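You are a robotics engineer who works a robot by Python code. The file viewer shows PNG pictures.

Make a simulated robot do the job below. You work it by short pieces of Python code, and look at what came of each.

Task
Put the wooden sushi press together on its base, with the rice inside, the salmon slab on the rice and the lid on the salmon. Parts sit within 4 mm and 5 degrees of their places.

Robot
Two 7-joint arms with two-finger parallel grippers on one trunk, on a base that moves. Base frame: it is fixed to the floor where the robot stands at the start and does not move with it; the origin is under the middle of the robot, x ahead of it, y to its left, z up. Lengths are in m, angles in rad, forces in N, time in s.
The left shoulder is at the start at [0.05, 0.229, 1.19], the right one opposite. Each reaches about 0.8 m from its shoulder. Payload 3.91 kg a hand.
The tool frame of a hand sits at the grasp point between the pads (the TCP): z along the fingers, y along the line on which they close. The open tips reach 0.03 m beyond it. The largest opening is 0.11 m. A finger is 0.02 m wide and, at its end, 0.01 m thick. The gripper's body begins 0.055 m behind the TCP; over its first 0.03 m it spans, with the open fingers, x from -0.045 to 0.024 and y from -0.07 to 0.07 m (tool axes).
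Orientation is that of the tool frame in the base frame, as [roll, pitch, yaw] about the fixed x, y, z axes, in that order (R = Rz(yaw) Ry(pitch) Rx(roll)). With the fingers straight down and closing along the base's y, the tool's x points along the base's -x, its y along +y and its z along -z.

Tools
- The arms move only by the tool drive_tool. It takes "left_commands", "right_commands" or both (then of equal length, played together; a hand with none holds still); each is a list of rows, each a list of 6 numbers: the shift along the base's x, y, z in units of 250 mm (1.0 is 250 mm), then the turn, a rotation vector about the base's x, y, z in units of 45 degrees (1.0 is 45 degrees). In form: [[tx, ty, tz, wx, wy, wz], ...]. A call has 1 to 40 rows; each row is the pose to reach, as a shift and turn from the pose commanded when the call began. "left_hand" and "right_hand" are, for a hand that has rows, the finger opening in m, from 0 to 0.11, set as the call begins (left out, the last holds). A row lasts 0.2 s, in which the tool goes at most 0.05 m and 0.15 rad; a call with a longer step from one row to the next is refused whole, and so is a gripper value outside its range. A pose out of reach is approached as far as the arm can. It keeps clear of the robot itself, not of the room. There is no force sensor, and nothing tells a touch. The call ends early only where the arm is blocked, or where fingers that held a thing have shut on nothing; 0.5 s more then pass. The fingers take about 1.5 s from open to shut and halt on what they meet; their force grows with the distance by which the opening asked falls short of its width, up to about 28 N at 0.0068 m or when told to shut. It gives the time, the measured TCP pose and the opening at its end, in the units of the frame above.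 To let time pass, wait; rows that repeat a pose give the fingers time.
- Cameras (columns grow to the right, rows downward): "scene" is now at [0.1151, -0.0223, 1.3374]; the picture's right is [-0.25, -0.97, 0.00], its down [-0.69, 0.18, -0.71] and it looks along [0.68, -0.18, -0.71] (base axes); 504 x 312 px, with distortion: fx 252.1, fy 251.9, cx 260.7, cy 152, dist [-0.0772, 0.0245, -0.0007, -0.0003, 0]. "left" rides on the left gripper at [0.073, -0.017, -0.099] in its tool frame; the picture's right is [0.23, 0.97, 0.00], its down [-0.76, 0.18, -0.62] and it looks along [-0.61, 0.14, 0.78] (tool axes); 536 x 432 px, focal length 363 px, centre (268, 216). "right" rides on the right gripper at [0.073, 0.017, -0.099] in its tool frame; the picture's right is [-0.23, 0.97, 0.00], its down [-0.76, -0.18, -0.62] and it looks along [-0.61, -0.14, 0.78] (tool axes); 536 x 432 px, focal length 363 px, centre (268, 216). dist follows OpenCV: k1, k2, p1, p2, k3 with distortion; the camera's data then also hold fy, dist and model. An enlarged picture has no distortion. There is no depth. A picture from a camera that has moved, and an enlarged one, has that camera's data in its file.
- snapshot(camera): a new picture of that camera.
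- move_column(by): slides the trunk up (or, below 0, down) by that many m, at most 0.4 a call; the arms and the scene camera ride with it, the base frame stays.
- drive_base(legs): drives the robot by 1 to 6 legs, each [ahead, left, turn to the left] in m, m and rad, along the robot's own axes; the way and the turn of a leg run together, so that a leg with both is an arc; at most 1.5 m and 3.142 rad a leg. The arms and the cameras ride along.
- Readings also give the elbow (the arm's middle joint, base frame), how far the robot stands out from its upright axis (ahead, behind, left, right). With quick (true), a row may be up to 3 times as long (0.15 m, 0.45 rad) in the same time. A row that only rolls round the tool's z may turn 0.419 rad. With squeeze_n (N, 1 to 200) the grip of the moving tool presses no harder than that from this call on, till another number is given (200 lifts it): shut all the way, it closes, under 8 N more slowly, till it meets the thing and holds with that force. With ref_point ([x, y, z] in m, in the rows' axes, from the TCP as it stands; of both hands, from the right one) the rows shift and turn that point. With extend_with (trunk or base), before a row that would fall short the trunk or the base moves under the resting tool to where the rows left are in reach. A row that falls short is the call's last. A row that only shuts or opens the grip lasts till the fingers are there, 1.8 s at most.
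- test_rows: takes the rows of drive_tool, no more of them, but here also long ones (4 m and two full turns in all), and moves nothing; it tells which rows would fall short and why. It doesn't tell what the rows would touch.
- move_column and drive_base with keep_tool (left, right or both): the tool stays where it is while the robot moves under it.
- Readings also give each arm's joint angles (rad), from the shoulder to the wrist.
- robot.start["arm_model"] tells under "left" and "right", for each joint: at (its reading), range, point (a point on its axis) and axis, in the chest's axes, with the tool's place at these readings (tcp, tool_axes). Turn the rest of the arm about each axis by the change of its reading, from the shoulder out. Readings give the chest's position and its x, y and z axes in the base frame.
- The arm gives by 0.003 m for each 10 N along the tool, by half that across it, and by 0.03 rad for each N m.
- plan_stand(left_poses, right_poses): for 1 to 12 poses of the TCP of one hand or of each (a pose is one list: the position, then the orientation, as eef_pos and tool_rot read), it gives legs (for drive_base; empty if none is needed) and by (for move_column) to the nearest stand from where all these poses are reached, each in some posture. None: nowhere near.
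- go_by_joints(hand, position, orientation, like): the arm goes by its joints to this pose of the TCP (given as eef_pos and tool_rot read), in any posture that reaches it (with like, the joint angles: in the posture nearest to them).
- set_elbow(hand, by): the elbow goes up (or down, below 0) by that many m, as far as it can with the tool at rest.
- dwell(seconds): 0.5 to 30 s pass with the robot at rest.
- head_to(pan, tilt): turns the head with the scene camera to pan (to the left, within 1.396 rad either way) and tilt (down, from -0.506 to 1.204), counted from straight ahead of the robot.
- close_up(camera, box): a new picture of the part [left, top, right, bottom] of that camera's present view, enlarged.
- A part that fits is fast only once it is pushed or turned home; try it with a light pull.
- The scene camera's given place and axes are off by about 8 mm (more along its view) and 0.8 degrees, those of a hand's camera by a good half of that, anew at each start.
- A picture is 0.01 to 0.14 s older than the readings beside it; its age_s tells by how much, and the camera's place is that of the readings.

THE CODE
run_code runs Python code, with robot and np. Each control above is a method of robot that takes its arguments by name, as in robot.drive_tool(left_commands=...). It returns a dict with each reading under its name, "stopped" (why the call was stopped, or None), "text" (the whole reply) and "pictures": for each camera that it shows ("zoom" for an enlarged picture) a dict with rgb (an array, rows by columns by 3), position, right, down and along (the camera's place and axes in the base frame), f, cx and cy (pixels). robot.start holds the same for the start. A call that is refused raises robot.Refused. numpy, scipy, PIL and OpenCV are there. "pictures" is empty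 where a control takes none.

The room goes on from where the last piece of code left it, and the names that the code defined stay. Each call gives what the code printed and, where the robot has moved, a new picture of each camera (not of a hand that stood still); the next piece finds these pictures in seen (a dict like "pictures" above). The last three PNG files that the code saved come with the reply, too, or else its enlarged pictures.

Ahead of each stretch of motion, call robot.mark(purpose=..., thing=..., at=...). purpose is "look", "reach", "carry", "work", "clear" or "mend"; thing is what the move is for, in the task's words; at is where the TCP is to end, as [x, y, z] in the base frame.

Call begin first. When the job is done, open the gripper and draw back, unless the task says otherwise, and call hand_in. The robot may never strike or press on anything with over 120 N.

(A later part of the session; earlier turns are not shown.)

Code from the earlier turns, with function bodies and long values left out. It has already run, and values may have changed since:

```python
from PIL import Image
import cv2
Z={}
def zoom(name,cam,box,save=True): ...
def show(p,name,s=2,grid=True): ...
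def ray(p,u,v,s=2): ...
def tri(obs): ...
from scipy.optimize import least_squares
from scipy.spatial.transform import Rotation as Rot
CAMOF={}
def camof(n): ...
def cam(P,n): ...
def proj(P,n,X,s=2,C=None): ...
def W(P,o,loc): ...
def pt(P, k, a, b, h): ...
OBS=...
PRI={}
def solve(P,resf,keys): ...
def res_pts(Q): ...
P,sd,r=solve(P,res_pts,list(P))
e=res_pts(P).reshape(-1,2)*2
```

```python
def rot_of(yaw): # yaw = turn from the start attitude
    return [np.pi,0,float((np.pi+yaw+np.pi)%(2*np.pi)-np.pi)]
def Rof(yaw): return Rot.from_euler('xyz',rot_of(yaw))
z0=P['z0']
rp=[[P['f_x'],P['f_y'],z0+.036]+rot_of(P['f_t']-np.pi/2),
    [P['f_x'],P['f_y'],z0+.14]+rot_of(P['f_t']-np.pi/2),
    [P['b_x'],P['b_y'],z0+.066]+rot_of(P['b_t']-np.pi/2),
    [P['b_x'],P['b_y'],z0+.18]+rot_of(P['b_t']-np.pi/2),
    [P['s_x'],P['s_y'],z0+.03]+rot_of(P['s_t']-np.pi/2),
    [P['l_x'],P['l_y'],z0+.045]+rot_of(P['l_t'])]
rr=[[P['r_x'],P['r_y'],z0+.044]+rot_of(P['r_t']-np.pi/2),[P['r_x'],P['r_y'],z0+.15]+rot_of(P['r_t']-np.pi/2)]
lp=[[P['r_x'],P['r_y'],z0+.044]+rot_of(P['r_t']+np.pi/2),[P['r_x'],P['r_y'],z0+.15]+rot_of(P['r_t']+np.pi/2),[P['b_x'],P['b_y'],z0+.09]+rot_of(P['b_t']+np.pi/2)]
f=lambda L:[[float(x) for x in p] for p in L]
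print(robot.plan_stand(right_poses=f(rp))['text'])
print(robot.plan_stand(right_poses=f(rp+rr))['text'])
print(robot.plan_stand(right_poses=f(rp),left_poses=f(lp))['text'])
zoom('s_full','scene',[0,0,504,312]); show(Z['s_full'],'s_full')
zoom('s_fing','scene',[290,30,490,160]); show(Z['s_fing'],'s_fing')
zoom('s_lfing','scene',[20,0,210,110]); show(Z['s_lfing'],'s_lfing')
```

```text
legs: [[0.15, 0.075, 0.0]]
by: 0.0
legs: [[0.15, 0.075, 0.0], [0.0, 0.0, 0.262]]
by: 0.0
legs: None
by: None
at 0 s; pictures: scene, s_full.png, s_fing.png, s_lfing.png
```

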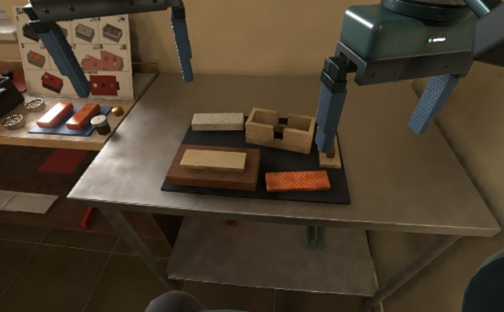

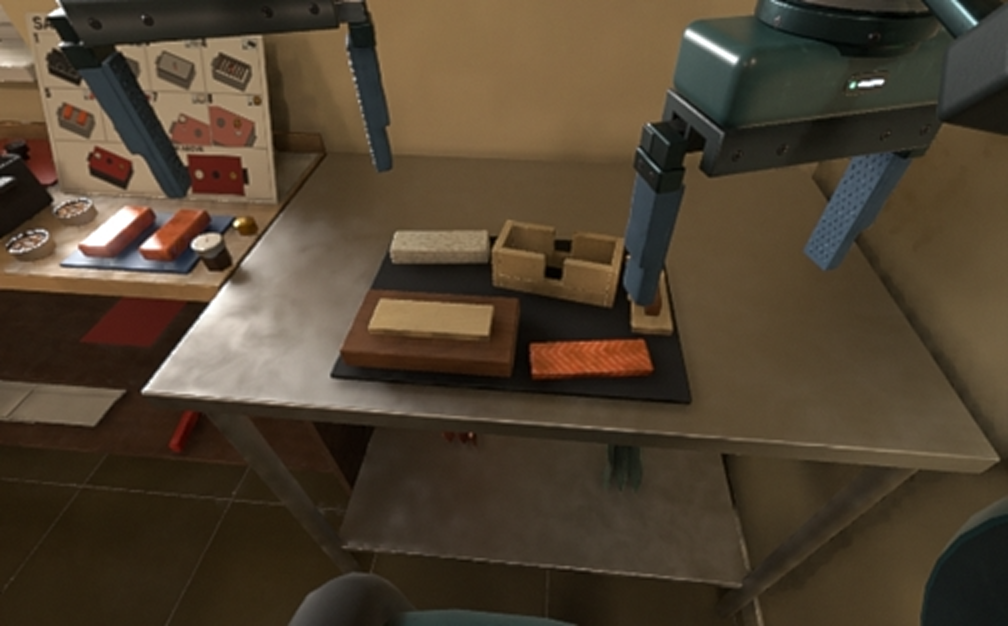

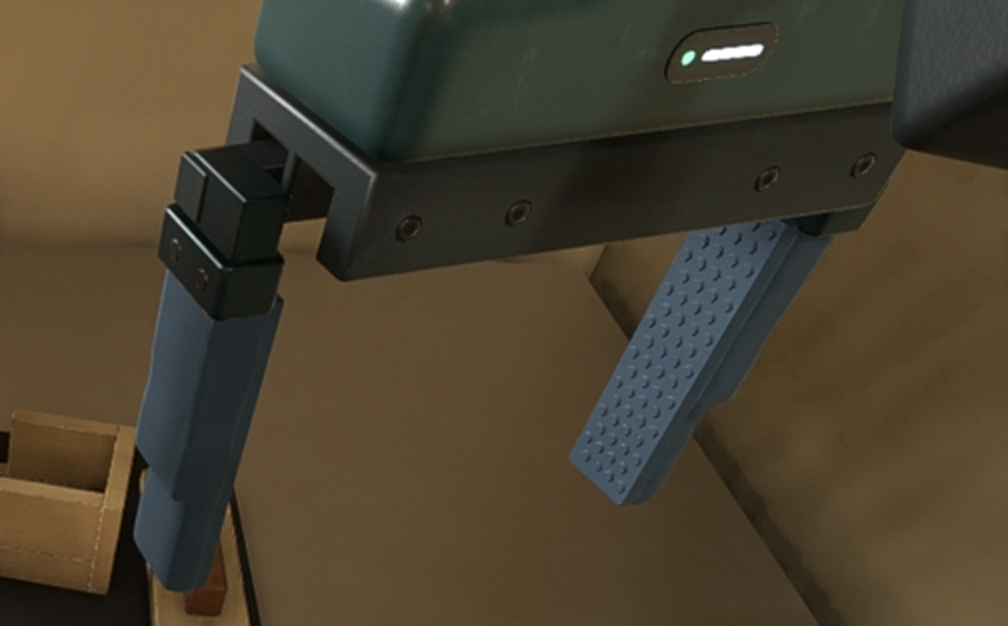

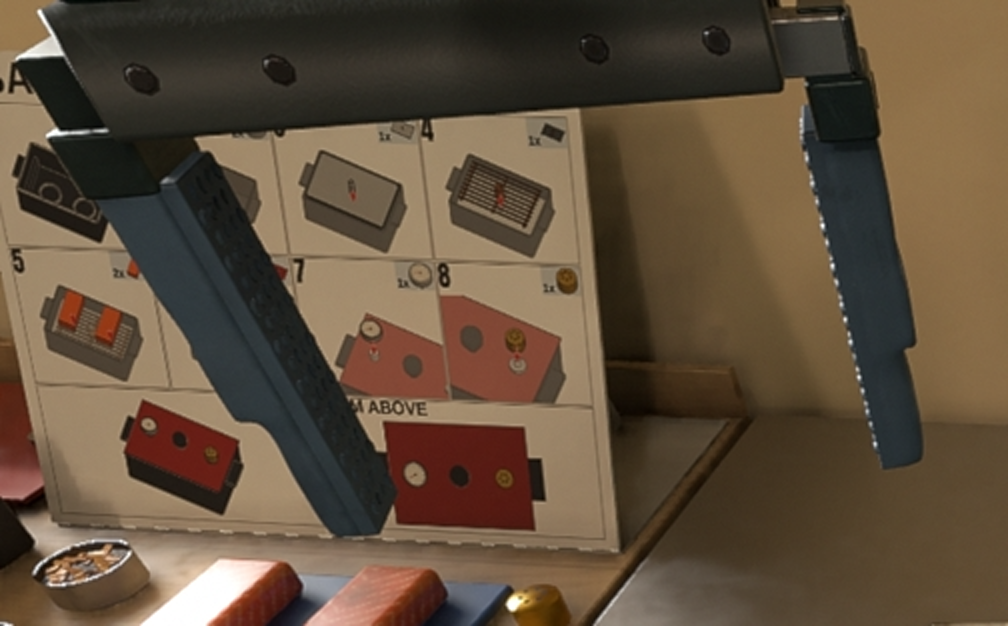

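```python
def hit(n,u,v,z,s=2):
    o,R,f,cx,cy=cam(P,n)
    d=R@np.array([((u+.5)/s-.5-cx)/f,((v+.5)/s-.5-cy)/f,1]); return o+d*(z-o[2])/d[2]
th=P['m_t']; ef=np.array([np.cos(th),np.sin(th),0]); el=np.array([-np.sin(th),np.cos(th),0])
for nm,u,v,z in [('tab NL',142,391,.853),('tab NR',999,459,.853),('tab FL',325,155,.853),('tab FR',812,175,.853),('leg R foot',727,618,0),('wall R floor',760,622,0),('robot wheel',360,573,.15),('robot wheel',360,573,.3),('robot base',480,612,.3),('robot base',480,612,.4),('shelf NL',341,545,.2),('shelf NR',741,585,.2)]:
    X=hit('s_full',u,v,z); print(nm,X,round(X@ef,3),round(X@el,3))
AM=robot.start['arm_model']
def fk(h,q,chest=None,full=False):
    m=AM[h];R=np.eye(3);t=np.zeros(3);pts=[]
    for i in range(7):
        a=np.array(m['axis'][i]);a=a/np.linalg.norm(a);p=np.array(m['point'][i])
        pts.append(R@p+t)
        Ri=Rot.from_rotvec(a*(q[i]-m['at'][i])).as_matrix()
        t=t+R@(p-Ri@p);R=R@Ri
    return R@np.array(m['tcp'])+t,R@np.array(m['tool_axes']).T,np.array(pts)
def ik(h,pos,yaw,stand,q0=None):
    x,y,hd,cz=stand;Rb=Rot.from_euler('z',hd).as_matrix()
    p=Rb.T@(np.array(pos)-[x,y,cz]);Rt=Rb.T@Rof(yaw).as_matrix()
    rg=np.array(AM[h]['range']);q0=np.array(AM[h]['at'] if q0 is None else q0)
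    mid=rg.mean(1);hw=(rg[:,1]-rg[:,0])/2
    def F(q):
        a,R,_=fk(h,q)
        return np.concatenate([(a-p)*100,Rot.from_matrix(R@Rt.T).as_rotvec()*20,0.05*((q-mid)/hw)**3,0.005*(q-q0)])
    r=least_squares(F,np.clip(q0,rg[:,0]+.03,rg[:,1]-.03),bounds=(rg[:,0]+.02,rg[:,1]-.02))
    a,R,pts=fk(h,r.x)
    return r.x,np.linalg.norm(a-p),np.linalg.norm(Rot.from_matrix(R@Rt.T).as_rotvec()),Rb@pts[3]+[x,y,cz]
def unyaw(p): return p[5]-np.pi
for stand in [(0.16,0.12,0,1.189),(0.17,0.15,-0.1,1.189),(0.17,0.15,0,1.13),(0.17,0.10,-0.344,1.15)]:
    print(stand)
    for h,L in (('right',rp+rr),('left',lp)):
        for p in L:
            q,e,er,elb=ik(h,p[:3],unyaw(p),stand); print(' ',h,np.round(p[:3],2),np.round(q,2),round(e,4),round(er,3),np.round(elb,2))
```

```text
tab NL [0.5623 0.3445 0.853 ] 0.413 0.514
tab NR [ 0.2227 -0.593   0.853 ] 0.41 -0.483
tab FL [1.1308 0.1435 0.853 ] 1.016 0.517
tab FR [ 0.7935 -0.8026  0.853 ] 1.018 -0.487
leg R foot [ 0.253  -0.5697  0.    ] 0.431 -0.451
wall R floor [ 0.2256 -0.6416  0.    ] 0.429 -0.528
robot wheel [0.527  0.2492 0.15  ] 0.412 0.413
robot wheel [0.4754 0.2149 0.3   ] 0.375 0.363
robot base [ 0.3496 -0.0027  0.3   ] 0.33 0.116
robot base [ 0.3273 -0.0047  0.4   ] 0.31 0.106
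shelf NL [0.5795 0.2782 0.2   ] 0.451 0.458
shelf NR [ 0.2785 -0.5503  0.2   ] 0.448 -0.424
(0.16, 0.12, 0, 1.189)
  right [ 0.62 -0.21  0.9 ] [-1.08  2.36  0.48  1.69 -1.22  0.84 -0.48] 0.0 0.0 [ 0.42 -0.32  1.28]
  right [ 0.62 -0.21  1.  ] [-0.84  2.28  0.54  1.75 -1.15  1.11 -0.51] 0.0 0.0 [ 0.38 -0.34  1.32]
  right [ 0.55 -0.02  0.93] [-1.13  2.55  0.81  2.06 -1.46  0.93  0.07] 0.0119 0.045 [ 0.46 -0.27  1.29]
  right [ 0.55 -0.02  1.04] [-0.94  2.53  0.97  2.04 -1.18  1.19 -0.03] 0.0 0.0 [ 0.43 -0.27  1.33]
  right [ 0.46 -0.2   0.89] [-0.77  2.04  0.16  2.29 -1.75  0.86 -0.35] 0.0 0.0 [ 0.32 -0.38  1.28]
  right [ 0.55 -0.33  0.9 ] [-0.78  2.01  0.2   1.76 -1.32  0.92 -2.46] 0.0 0.0 [ 0.32 -0.39  1.27]
  right [ 0.73 -0.05  0.9 ] [-1.13  2.55  0.7   1.63 -1.2   0.75 -0.55] 0.0661 0.221 [ 0.46 -0.27  1.29]
  right [ 0.73 -0.05  1.01] [-1.13  2.55  0.96  1.51 -1.18  1.12 -0.58] 0.0337 0.145 [ 0.46 -0.27  1.29]
  left [ 0.73 -0.05  0.9 ] [ 1.38 -0.38 -1.57  0.51 -1.73  1.3  -0.92] 0.0339 0.154 [0.49 0.22 1.14]
  left [ 0.73 -0.05  1.01] [ 1.59 -0.38 -1.57  0.53 -1.56  1.44 -0.91] 0.03 0.141 [0.49 0.22 1.19]
  left [ 0.55 -0.02  0.95] [ 1.57 -0.18 -1.73  1.34 -1.53  1.42 -0.4 ] 0.0 0.0 [0.51 0.28 1.19]
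(0.17, 0.15, -0.1, 1.189)
  right [ 0.62 -0.21  0.9 ] [-1.13  2.44  0.52  1.6  -1.15  0.86 -0.6 ] 0.0 0.0 [ 0.4  -0.3   1.28]
  right [ 0.62 -0.21  1.  ] [-0.92  2.35  0.61  1.65 -1.12  1.12 -0.61] 0.0 0.0 [ 0.37 -0.31  1.31]
  right [ 0.55 -0.02  0.93] [-1.13  2.55  0.82  2.06 -1.45  0.92 -0.04] 0.0171 0.065 [ 0.42 -0.27  1.29]
  right [ 0.55 -0.02  1.04] [-0.98  2.55  1.01  2.01 -1.19  1.21 -0.12] 0.0 0.0 [ 0.41 -0.26  1.33]
  right [ 0.46 -0.2   0.89] [-0.83  2.11  0.23  2.21 -1.67  0.82 -0.49] 0.0 0.0 [ 0.3  -0.36  1.28]
  right [ 0.55 -0.33  0.9 ] [-0.93  2.12  0.32  1.64 -1.22  0.91 -2.59] 0.0 0.0 [ 0.32 -0.36  1.27]
  right [ 0.73 -0.05  0.9 ] [-1.13  2.55  0.73  1.66 -1.23  0.73 -0.6 ] 0.0802 0.261 [ 0.42 -0.27  1.29]
  right [ 0.73 -0.05  1.01] [-1.13  2.55  0.98  1.55 -1.2   1.07 -0.63] 0.0467 0.197 [ 0.43 -0.27  1.29]
  left [ 0.73 -0.05  0.9 ] [ 1.38 -0.38 -1.57  0.44 -1.72  1.32 -0.89] 0.0262 0.12 [0.5  0.21 1.14]
  left [ 0.73 -0.05  1.01] [ 1.59 -0.38 -1.57  0.46 -1.56  1.48 -0.88] 0.0225 0.106 [0.51 0.21 1.19]
  left [ 0.55 -0.02  0.95] [ 1.58 -0.15 -1.74  1.35 -1.53  1.41 -0.32] 0.0 0.0 [0.54 0.28 1.19]
(0.17, 0.15, 0, 1.13)
  right [ 0.62 -0.21  0.9 ] [-0.88  2.25  0.44  1.74 -1.19  0.99 -0.57] 0.0 0.0 [ 0.39 -0.32  1.24]
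  right [ 0.62 -0.21  1.  ] [-0.66  2.21  0.5   1.73 -1.1   1.26 -0.6 ] 0.0 0.0 [ 0.35 -0.32  1.27]
  right [ 0.55 -0.02  0.93] [-0.98  2.47  0.83  2.11 -1.32  1.06 -0.02] 0.0 0.0 [ 0.44 -0.26  1.26]
  right [ 0.55 -0.02  1.04] [-0.76  2.43  0.95  2.06 -1.05  1.3  -0.15] 0.0 0.0 [ 0.4  -0.27  1.3 ]
  right [ 0.46 -0.2   0.89] [-0.15  1.86 -0.19  2.34 -1.6   1.12 -0.59] 0.0 0.0 [ 0.25 -0.38  1.21]
  right [ 0.55 -0.33  0.9 ] [-0.45  1.88  0.11  1.76 -1.35  1.17 -2.55] 0.0 0.0 [ 0.28 -0.37  1.21]
  right [ 0.73 -0.05  0.9 ] [-1.13  2.55  0.8   1.53 -1.15  0.99 -0.62] 0.0298 0.121 [ 0.47 -0.24  1.23]
  right [ 0.73 -0.05  1.01] [-1.13  2.55  1.09  1.39 -1.18  1.37 -0.64] 0.0123 0.058 [ 0.47 -0.24  1.23]
  left [ 0.73 -0.05  0.9 ] [ 1.49 -0.38 -1.57  0.6  -1.65  1.34 -0.84] 0.0398 0.184 [0.5  0.25 1.11]
  left [ 0.73 -0.05  1.01] [ 1.71 -0.38 -1.57  0.59 -1.47  1.46 -0.84] 0.0403 0.191 [0.5  0.25 1.17]
  left [ 0.55 -0.02  0.95] [ 1.72 -0.27 -1.7   1.26 -1.38  1.46 -0.41] 0.0 0.0 [0.51 0.28 1.17]
(0.17, 0.1, -0.344, 1.15)
  right [ 0.62 -0.21  0.9 ] [-1.13  2.55  0.81  1.72 -1.26  0.87 -0.5 ] 0.0491 0.182 [ 0.32 -0.37  1.25]
  right [ 0.62 -0.21  1.  ] [-1.13  2.55  1.08  1.6  -1.22  1.23 -0.52] 0.0247 0.112 [ 0.32 -0.37  1.25]
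  right [ 0.55 -0.02  0.93] [-1.13  2.55  1.05  2.12 -1.41  0.85 -0.16] 0.0869 0.314 [ 0.32 -0.37  1.25]
  right [ 0.55 -0.02  1.04] [-1.13  2.55  1.35  2.04 -1.25  1.16 -0.18] 0.064 0.282 [ 0.32 -0.36  1.26]
  right [ 0.46 -0.2   0.89] [-1.08  2.47  0.72  2.11 -1.47  0.94 -0.47] 0.0 0.0 [ 0.29 -0.38  1.26]
  right [ 0.55 -0.33  0.9 ] [-1.13  2.47  0.7   1.56 -1.16  1.03 -2.51] 0.0 0.0 [ 0.3  -0.38  1.24]
  right [ 0.73 -0.05  0.9 ] [-1.13  2.55  0.96  1.83 -1.34  0.66 -0.56] 0.164 0.49 [ 0.32 -0.37  1.25]
  right [ 0.73 -0.05  1.01] [-1.13  2.55  1.16  1.76 -1.28  0.87 -0.59] 0.133 0.493 [ 0.32 -0.36  1.26]
  left [ 0.73 -0.05  0.9 ] [ 1.53  0.13 -1.72  0.95 -1.51  1.43 -0.66] 0.0 0.0 [0.59 0.21 1.14]
  left [ 0.73 -0.05  1.01] [ 1.76  0.13 -1.77  0.96 -1.32  1.54 -0.67] 0.0 0.0 [0.59 0.21 1.2 ]
  left [ 0.55 -0.02  0.95] [ 1.74  0.31 -1.79  1.81 -1.45  1.37 -0.1 ] 0.0 0.0 [0.6  0.27 1.2 ]
at 0 s; pictures: none, as the robot has not moved
```

```python
def Lposes(P):
    z0=P['z0'];h=np.pi/2
    return [('frame',[P['f_x'],P['f_y'],z0+.036],P['f_t']+h),('frameup',[P['f_x'],P['f_y'],z0+.15],P['f_t']+h),
     ('base',[P['b_x'],P['b_y'],z0+.066],P['b_t']+h),('baseup',[P['b_x'],P['b_y'],z0+.17],P['b_t']+h),
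     ('rice',[P['r_x'],P['r_y'],z0+.044],P['r_t']+h),('sal',[P['s_x'],P['s_y'],z0+.03],P['s_t']+h),('lid',[P['l_x'],P['l_y'],z0+.044],P['l_t'])]
rgL=np.array(AM['left']['range'])
for far,lat,hd,cz in [(.04,.03,-.7,1.189),(.06,.03,-.7,1.189),(.06,.03,-.8,1.189),(.08,.03,-.6,1.189),(.08,.04,-.75,1.189),(.10,.04,-.7,1.189),(.03,.03,-.9,1.189)]:
    xy=far*ef+lat*el; st=(xy[0],xy[1],hd,cz); print(far,lat,np.round(st,3))
    for nm,p,yw in Lposes(P):
        q,e,er,elb=ik('left',p,yw,st); print('  ',nm,np.round(q,2),round(e,4),'margin',round(np.minimum(q-rgL[:,0],rgL[:,1]-q).min(),2),np.round(elb,2))
zoom('s_bot','scene',[100,200,420,312]); show(Z['s_bot'],'s_bot')
zoom('r_top','right',[0,0,536,432]); show(Z['r_top'],'r_top')
zoom('l_top','left',[0,0,536,432]); show(Z['l_top'],'l_top')
```

```text
0.04 0.03 [ 0.048  0.015 -0.7    1.189]
   frame [ 1.44  0.46 -1.68  1.08 -1.59  1.36 -0.77] 0.0 margin 0.65 [0.53 0.07 1.15]
   frameup [ 1.69  0.49 -1.76  1.14 -1.42  1.49 -0.75] 0.0 margin 0.51 [0.53 0.07 1.22]
   base [ 1.4   1.15 -1.6   1.97 -1.71  1.42 -0.38] 0.0 margin 0.54 [0.52 0.28 1.16]
   baseup [ 1.77  1.16 -1.7   2.   -1.48  1.58 -0.38] 0.0 margin 0.42 [0.52 0.28 1.21]
   rice [ 1.41  0.82 -1.62  1.07 -1.59  1.37 -0.87] 0.0 margin 0.63 [0.54 0.18 1.15]
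   sal [ 1.45  0.5  -1.76  1.66 -1.7   1.34  0.11] 0.0 margin 0.67 [0.53 0.08 1.15]
   lid [ 1.43  0.04 -1.66  0.65 -1.58  1.4  -2.18] 0.0 margin 0.44 [ 0.46 -0.05  1.14]
0.06 0.03 [ 0.067  0.008 -0.7    1.189]
   frame [ 1.44  0.51 -1.7   1.2  -1.61  1.36 -0.69] 0.0 margin 0.65 [0.55 0.07 1.15]
   frameup [ 1.71  0.53 -1.77  1.26 -1.42  1.48 -0.68] 0.0 margin 0.52 [0.55 0.08 1.22]
   base [ 1.38  1.18 -1.59  2.05 -1.73  1.43 -0.33] 0.0 margin 0.46 [0.53 0.28 1.16]
   baseup [ 1.77  1.19 -1.69  2.08 -1.48  1.59 -0.33] 0.0 margin 0.42 [0.53 0.28 1.21]
   rice [ 1.41  0.88 -1.62  1.2  -1.6   1.37 -0.8 ] 0.0 margin 0.64 [0.56 0.19 1.15]
   sal [ 1.45  0.51 -1.77  1.73 -1.72  1.34  0.17] 0.0 margin 0.67 [0.55 0.07 1.15]
   lid [ 1.44  0.1  -1.68  0.82 -1.58  1.39 -2.07] 0.0 margin 0.5 [ 0.49 -0.04  1.15]
0.06 0.03 [ 0.067  0.008 -0.8    1.189]
   frame [ 1.43  0.68 -1.68  1.33 -1.63  1.35 -0.62] 0.0 margin 0.65 [0.57 0.08 1.15]
   frameup [ 1.71  0.71 -1.76  1.39 -1.44  1.49 -0.61] 0.0 margin 0.51 [0.57 0.08 1.22]
   base [ 1.24  1.34 -1.47  2.13 -1.75  1.43 -0.31] 0.0 margin 0.38 [0.54 0.28 1.16]
   baseup [ 1.68  1.36 -1.58  2.16 -1.5   1.64 -0.32] 0.0 margin 0.35 [0.54 0.28 1.2 ]
   rice [ 1.37  1.06 -1.57  1.32 -1.62  1.37 -0.76] 0.0 margin 0.64 [0.57 0.2  1.15]
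   sal [ 1.43  0.65 -1.75  1.83 -1.75  1.35  0.23] 0.0 margin 0.66 [0.57 0.07 1.15]
   lid [ 1.46  0.29 -1.7   1.02 -1.58  1.37 -1.96] 0.0 margin 0.63 [ 0.53 -0.04  1.15]
0.08 0.03 [ 0.085  0.001 -0.6    1.189]
   frame [ 1.45  0.37 -1.71  1.16 -1.6   1.36 -0.68] 0.0 margin 0.65 [0.55 0.07 1.15]
   frameup [ 1.71  0.39 -1.77  1.23 -1.4   1.47 -0.67] 0.0 margin 0.53 [0.55 0.08 1.23]
   base [ 1.44  1.04 -1.66  2.04 -1.72  1.42 -0.3 ] 0.0 margin 0.47 [0.54 0.28 1.16]
   baseup [ 1.8   1.05 -1.74  2.07 -1.45  1.55 -0.31] 0.0 margin 0.45 [0.54 0.28 1.22]
   rice [ 1.43  0.76 -1.65  1.2  -1.6   1.37 -0.78] 0.0 margin 0.64 [0.56 0.19 1.15]
   sal [ 1.46  0.37 -1.79  1.7  -1.7   1.33  0.18] 0.0 margin 0.68 [0.55 0.07 1.15]
   lid [ 1.43 -0.05 -1.68  0.75 -1.59  1.4  -2.09] 0.0 margin 0.35 [ 0.49 -0.04  1.14]
0.08 0.04 [ 0.089  0.011 -0.75   1.189]
   frame [ 1.44  0.6  -1.7   1.35 -1.63  1.35 -0.57] 0.0 margin 0.65 [0.58 0.08 1.15]
   frameup [ 1.72  0.62 -1.77  1.41 -1.43  1.48 -0.57] 0.0 margin 0.53 [0.58 0.09 1.22]
   base [ 1.32  1.25 -1.55  2.16 -1.76  1.43 -0.24] 0.0 margin 0.35 [0.56 0.28 1.16]
   baseup [ 1.74  1.27 -1.65  2.19 -1.48  1.61 -0.24] 0.0 margin 0.33 [0.56 0.28 1.21]
   rice [ 1.39  1.   -1.6   1.38 -1.63  1.37 -0.69] 0.0 margin 0.64 [0.58 0.2  1.15]
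   sal [ 1.45  0.54 -1.77  1.82 -1.74  1.34  0.28] 0.0 margin 0.67 [0.58 0.06 1.15]
   lid [ 1.46  0.2  -1.71  1.   -1.58  1.38 -1.94] 0.0 margin 0.6 [ 0.53 -0.03  1.15]
0.1 0.04 [ 0.108  0.004 -0.7    1.189]
   frame [ 1.45  0.54 -1.71  1.38 -1.64  1.35 -0.53] 0.0 margin 0.66 [0.59 0.08 1.15]
   frameup [ 1.73  0.56 -1.78  1.44 -1.42  1.47 -0.53] 0.0 margin 0.54 [0.6  0.09 1.23]
   base [ 1.36  1.19 -1.6   2.19 -1.77  1.44 -0.2 ] 0.0 margin 0.32 [0.57 0.28 1.16]
   baseup [ 1.77  1.2  -1.68  2.22 -1.47  1.59 -0.2 ] 0.0 margin 0.29 [0.57 0.28 1.21]
   rice [ 1.4   0.97 -1.62  1.43 -1.64  1.37 -0.65] 0.0 margin 0.64 [0.6  0.21 1.16]
   sal [ 1.46  0.47 -1.79  1.83 -1.74  1.34  0.31] 0.0 margin 0.67 [0.59 0.06 1.15]
   lid [ 1.46  0.14 -1.72  1.03 -1.58  1.38 -1.9 ] 0.0 margin 0.54 [ 0.54 -0.03  1.15]
0.03 0.03 [ 0.038  0.018 -0.9    1.189]
   frame [ 1.41  0.8  -1.65  1.3  -1.63  1.36 -0.68] 0.0 margin 0.65 [0.55 0.07 1.15]
   frameup [ 1.7   0.83 -1.75  1.36 -1.47  1.51 -0.67] 0.0 margin 0.49 [0.56 0.08 1.22]
   base [ 1.07  1.47 -1.3   2.09 -1.73  1.4  -0.38] 0.0 margin 0.42 [0.52 0.27 1.17]
   baseup [ 1.49  1.49 -1.38  2.12 -1.52  1.67 -0.39] 0.0 margin 0.34 [0.52 0.28 1.19]
   rice [ 1.33  1.16 -1.53  1.25 -1.61  1.37 -0.83] 0.0 margin 0.64 [0.55 0.18 1.16]
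   sal [ 1.4   0.8  -1.71  1.83 -1.75  1.36  0.18] 0.0 margin 0.65 [0.55 0.07 1.15]
   lid [ 1.45  0.42 -1.69  1.02 -1.58  1.37 -2.  ] 0.0 margin 0.63 [ 0.51 -0.04  1.15]
at 0 s; pictures: s_bot.png, r_top.png, l_top.png
```

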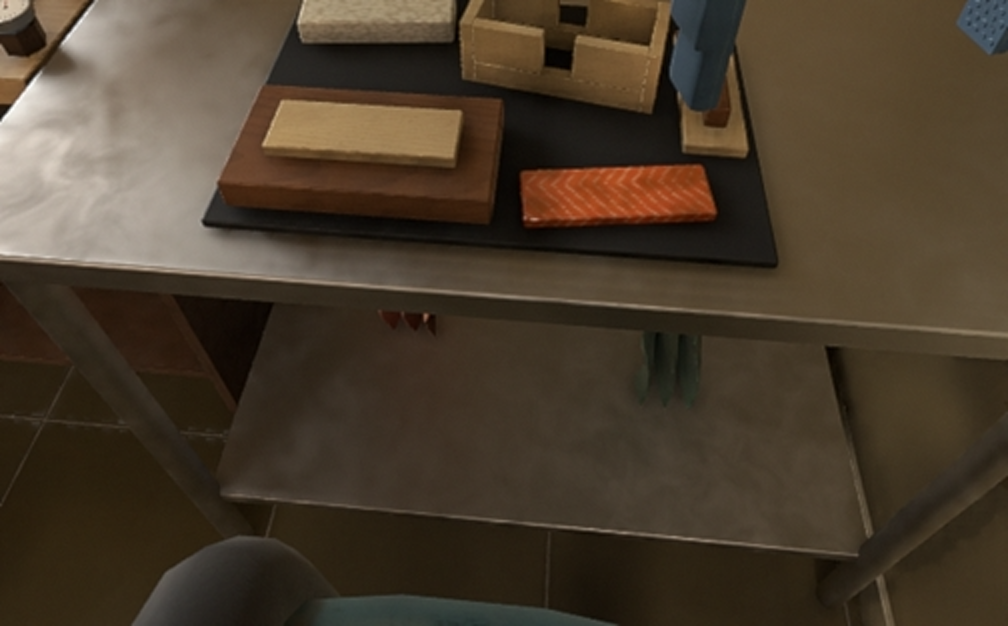

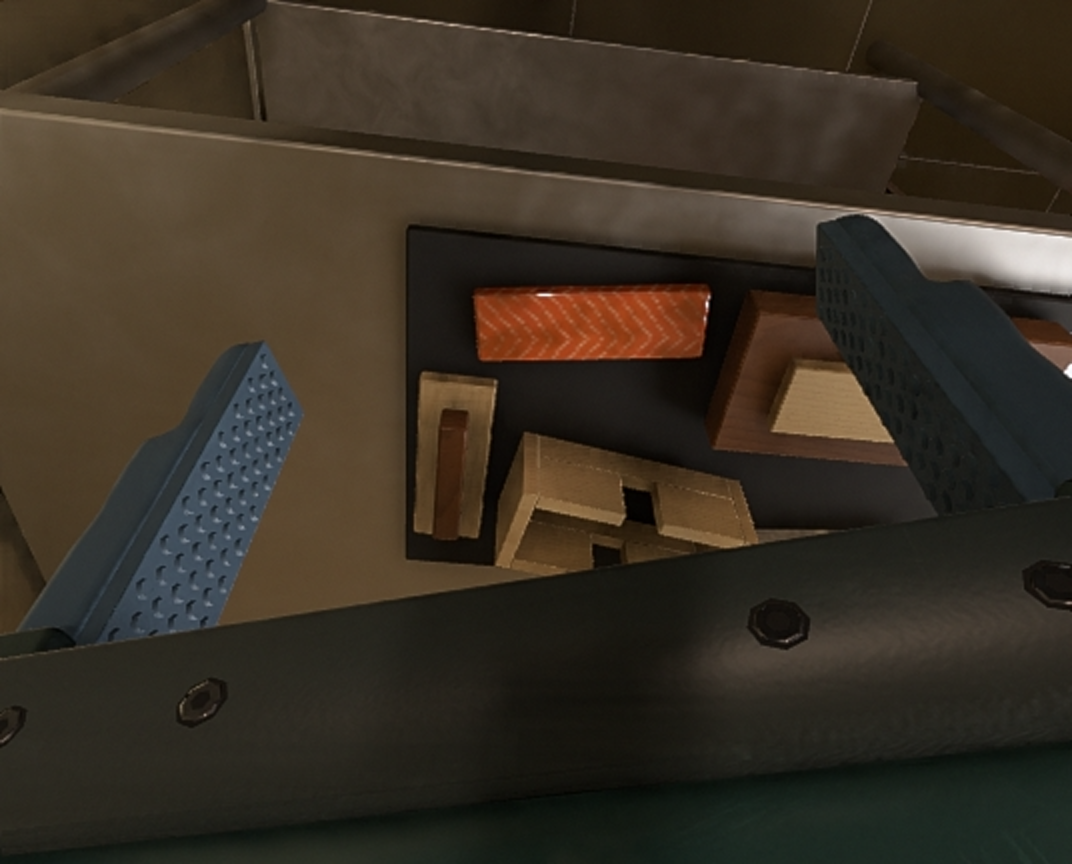

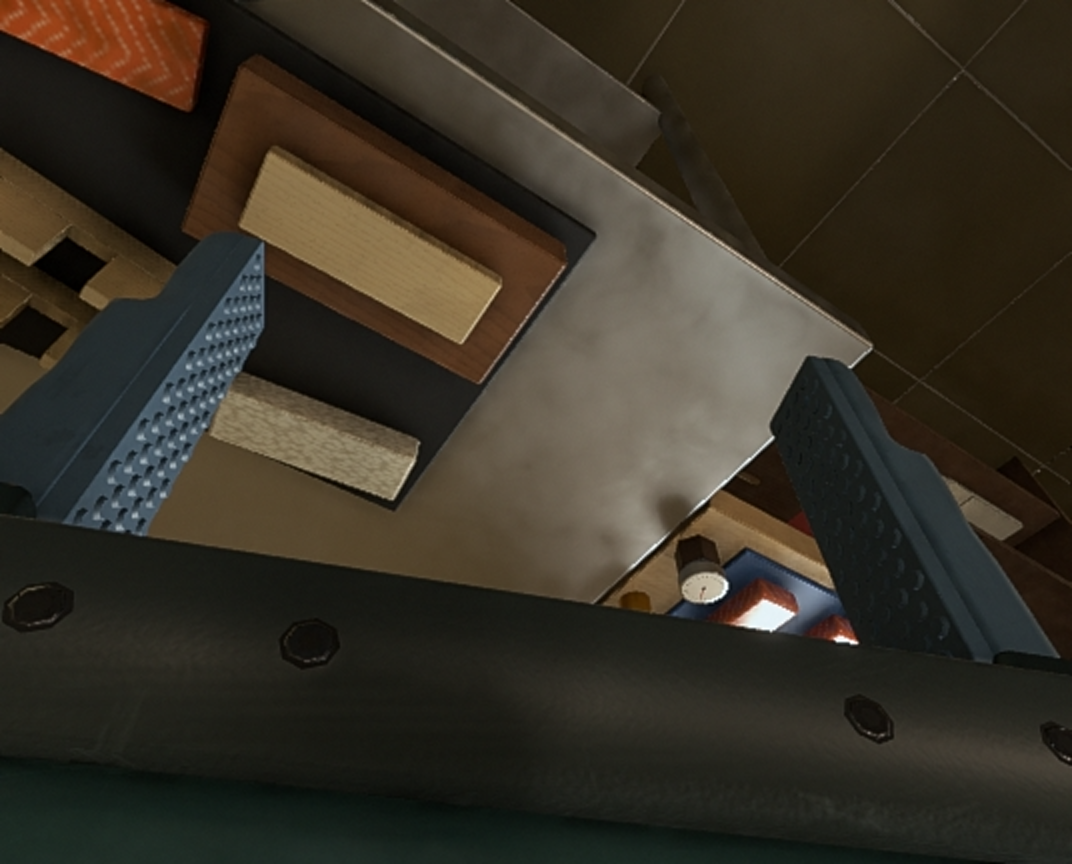

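```python
STOP={n:0 for n in Z}; READ={0:robot.start}
robot.mark(purpose='reach',thing='wooden frame of the sushi press',at=[0.41,-0.22,1.218])
r=robot.drive_base(legs=[[0.06,0.05,-0.75]]); print(r['text'])
r=robot.head_to(pan=0.47,tilt=0.82); print(r['text'])
last=r
```

```text
t: 2.4
left_eef_pos: [0.41, -0.2192, 1.218]
left_tool_rot: [3.14, 0.002, 2.401]
left_grip_width: 0.11
left_joint angles: [2.021, 0.358, -1.452, 1.562, -1.136, 1.836, -1.852]
left_elbow: [0.5223, 0.0447, 1.3195]
right_eef_pos: [0.15, -0.3181, 1.1865]
right_tool_rot: [3.141, 0.001, 2.4]
right_grip_width: 0.1102
right_joint angles: [-0.141, 2.398, 0.674, 2.232, -0.674, 1.363, -2.224]
right_elbow: [-0.1453, -0.3565, 1.4213]
trunk travel left (down, up): [-0.41, 0.093]
robot x, y, heading: [0.069, 0.0224, -0.742]
stands out: [0.459, 0.295, 0.38, 0.501]
chest position: [0.0725, 0.0256, 1.189]
chest axes: [[0.7376, -0.6752, 0.0003], [0.6752, 0.7376, 0.0001], [-0.0003, 0.0001, 1.0]]
head pan, tilt: [-0.253, 0.787]
t: 3.9
left_eef_pos: [0.4104, -0.2193, 1.2179]
left_tool_rot: [3.14, 0.002, 2.401]
left_grip_width: 0.11
left_joint angles: [2.021, 0.36, -1.452, 1.562, -1.136, 1.836, -1.852]
left_elbow: [0.5223, 0.0447, 1.3195]
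right_eef_pos: [0.1503, -0.3182, 1.1864]
right_tool_rot: [3.141, 0.001, 2.4]
right_grip_width: 0.1102
right_joint angles: [-0.141, 2.398, 0.674, 2.232, -0.674, 1.363, -2.224]
right_elbow: [-0.1453, -0.3565, 1.4213]
trunk travel left (down, up): [-0.41, 0.093]
robot x, y, heading: [0.0691, 0.0224, -0.742]
stands out: [0.459, 0.295, 0.381, 0.501]
chest position: [0.0729, 0.0255, 1.189]
chest axes: [[0.7375, -0.6753, 0.0], [0.6753, 0.7375, 0.0], [0.0, 0.0, 1.0]]
head pan, tilt: [0.471, 0.822]
at 4 s; pictures: scene, right, left
```

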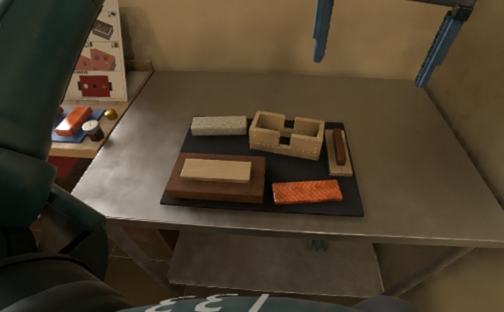

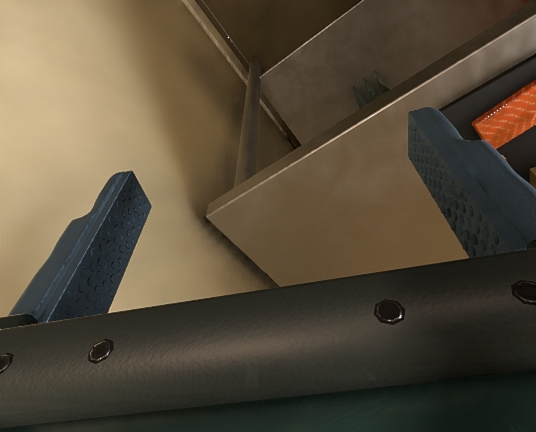

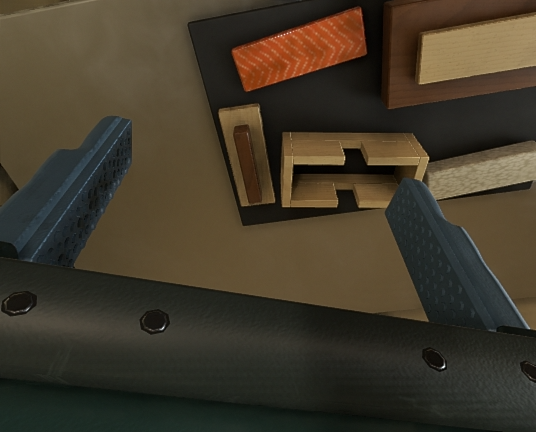

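```python
READ[1]=last
def zs(name,camn,box,stop):
    p=zoom(name,camn,box);STOP[name]=stop;CAMOF[name]=camn;return p
zs('s1_base','scene',[158,140,275,213],1);zs('s1_frame','scene',[240,100,360,178],1);zs('s1_rice','scene',[180,102,264,154],1);zs('s1_sal','scene',[262,150,372,220],1)
zs('l1_a','left',[180,0,380,160],1);zs('l1_b','left',[210,70,440,240],1);zs('l1_c','left',[366,0,536,137],1);zs('l1_d','left',[396,110,536,222],1)
def boxes(P,n=None):
    # name -> (R, centre, half, radius key)
    B={}
    def add(nm,o,c,h,rk):
        R,t=pose(P,o,n); B[nm]=(R,R@np.array(c)+t,np.array(h)/2,rk)
    add('base','b',[0,0,P['bh']/2],[P['bw'],P['bl'],P['bh']],'rb')
    add('pl','b',[0,0,P['bh']+P['ph']/2],[P['pw'],P['pl'],P['ph']],'rp')
    ft,fw,fl,fh,sw,sh=[P[k] for k in ('ft','fw','fl','fh','sw','sh')]
    for a in (-1,1):
        add(f'fe{a}','f',[0,a*(fl-ft)/2,fh/2],[fw,ft,fh],'rf')
        add(f'fr{a}','f',[a*(fw-ft)/2,0,sh/2],[ft,fl-2*ft,sh],'rf')
        for b in (-1,1):
            add(f'fw{a}{b}','f',[a*(fw-ft)/2,b*(fl/2-ft+sw/2)/2,(fh+sh)/2],[ft,fl/2-ft-sw/2,fh-sh],'rf')
    add('rice','r',[0,0,P['rh']/2],[P['rw'],P['rl'],P['rh']],'rr')
    add('sal','s',[0,0,P['mh']/2],[P['mw'],P['ml'],P['mh']],'rs')
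    add('lid','l',[0,0,P['lh']/2],[P['ll'],P['lw'],P['lh']],'rlid')
    add('han','l',[0,0,P['lh']+P['hh']/2],[P['hl'],P['hw'],P['hh']],'rhan')
    add('mat','m',[0,0,-.004],[P['matw'],P['matl'],.008],'rm')
    return B
def Rz(t): c,s=np.cos(t),np.sin(t); return np.array([[c,-s,0],[s,c,0],[0,0,1]])
STATE={}  # (stop,obj) -> function(P,n) giving pose
def pose(P,o,n):
    f=STATE.get((STOP.get(n),o))
    if f: return f(P,n)
    return Rz(P[o+'_t']),np.array([P[o+'_x'],P[o+'_y'],P['z0']])
for k,v in dict(rb=.002,rp=.0015,rf=.0008,rr=.003,rs=.002,rlid=.0015,rhan=.002,rm=.002).items(): P[k]=v;PRI[k]=(v,.0007)
EDG=[(ax,sa,sb) for ax in range(3) for sa in (-1,1) for sb in (-1,1)]
def edge_pts(P,box,e,ts,o):
    R,c,h,rk=box;ax,sa,sb=e;i,j=[k for k in range(3) if k!=ax];r=P[rk]
    n1=R[:,i]*sa;n2=R[:,j]*sb;d=R[:,ax]
    m0=c+n1*(h[i]-r)+n2*(h[j]-r)
    v=o-m0;v1=v@n1>0;v2=v@n2>0
    if v1 and v2: m=(n1+n2)/2**.5;kind=2
    else:
        m=np.cross(d,v);m/=np.linalg.norm(m)
        if m@(n1+n2)<0:m=-m
        kind=int(v1 or v2)
    return m0+r*m+np.outer(ts,d)*h[ax],kind,d
def tool(P,stop,hand='left'):
    r=READ[stop];R=Rot.from_euler('xyz',r[hand+'_tool_rot']).as_matrix();return R,np.array(r[hand+'_eef_pos'])
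def handboxes(P,n):
    B=[]
    for hand in ('left','right'):
        R,t=tool(P,STOP[n],hand);g=READ[STOP[n]][hand+'_grip_width']
        for a in (-1,1):
            B.append((R,t+R@[0,a*(g/2+.005),-.012],np.array([.0115,.0068,.0435]),None))
            B.append((R,t+R@[0,a*(g/2+.008),-.025],np.array([.0115,.0095,.032]),None))
        B.append((R,t+R@[-.0105,0,-.07],np.array([.036,.072,.0165]),None))
        if camof(n)!=hand: B.append((R,t+R@[0.025,0,-.14],np.array([.08,.07,.065]),None))
    return B
def occluded(o,X,BL,eps=0.0015):
    occ=np.zeros(len(X),bool)
    for R,c,h,_ in BL:
        a=(o-c)@R;d=(X-o)@R;L=np.linalg.norm(d,axis=1);d=d/L[:,None]+1e-12
        t1=(-h-a)/d;t2=(h-a)/d
        tn=np.minimum(t1,t2).max(1);tf=np.maximum(t1,t2).min(1)
        occ|=(tn<tf)&(tn<L-eps)&(tf>0)
    return occ
def skip(nm,e):
    ax,sa,sb=e
    if nm.startswith('fr') and ax!=1: return True
    if nm.startswith('fw'):
        b=-1 if nm.endswith('-1') else 1
        if ax!=2 and sb==-1: return True
        if ax==2 and sb==b: return True
        if ax==0 and sa==b: return True
    if nm.startswith('fe') and ax==2 and sb!=int(nm[2:]): return True
    return False
def vis_edges(P,n,step=0.004):
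    C=cam(P,n);B=boxes(P,n);HB=handboxes(P,n);out=[];H,Wd=Z[n]['rgb'].shape[:2]
    for nm,b in B.items():
        oth=[(x[0],x[1],x[2]-0.0002,0) for k,x in B.items() if k!=nm]+HB
        for e in EDG:
            if skip(nm,e): continue
            h=b[2][e[0]];m=max(h-0.003,h*.3)
            if nm.startswith('fr') and e[2]==1: m=P['sw']/2-.003
            if nm.startswith('fe') and e[0]==0 and e[1]!=int(nm[2:]): m=h-P['ft']-.003
            ts=np.linspace(-m/h,m/h,max(2,min(30,int(2*m/step))))
            X,kind,d=edge_pts(P,b,e,ts,C[0])
            if not kind: continue
            uv=proj(P,n,X,1,C)
            ok=~occluded(C[0],X,oth)&(uv[:,0]>6)&(uv[:,0]<Wd-7)&(uv[:,1]>6)&(uv[:,1]<H-7)&((X-C[0])@C[1][:,2]>0.02)
            if ok.sum()>=2:
                t=proj(P,n,X+d*1e-4,1,C)-uv;t/=np.linalg.norm(t,axis=1)[:,None]
                out.append((nm,e,kind,ts[ok],uv[ok],np.c_[-t[ok,1],t[ok,0]]))
    return out
def overlay(P,n,s=2,name=None,gam=1):
    im=cv2.resize(Z[n]['rgb'],None,fx=s,fy=s,interpolation=cv2.INTER_CUBIC)
    im=(255*(im/255.)**gam).astype(np.uint8)
    for nm,e,kind,ts,uv,nr in vis_edges(P,n):
        for p in (uv+.5)*s-.5: cv2.circle(im,(int(round(p[0]*8)),int(round(p[1]*8))),10,(0,255,0) if kind==1 else (0,200,255),-1,cv2.LINE_AA,3)
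    Image.fromarray(im).save((name or 'ov_'+n)+'.png')
overlay(P,'l1_b');overlay(P,'s1_frame');overlay(P,'l1_c')
```

```text
at 4 s; pictures: ov_l1_b.png, ov_s1_frame.png, ov_l1_c.png
```

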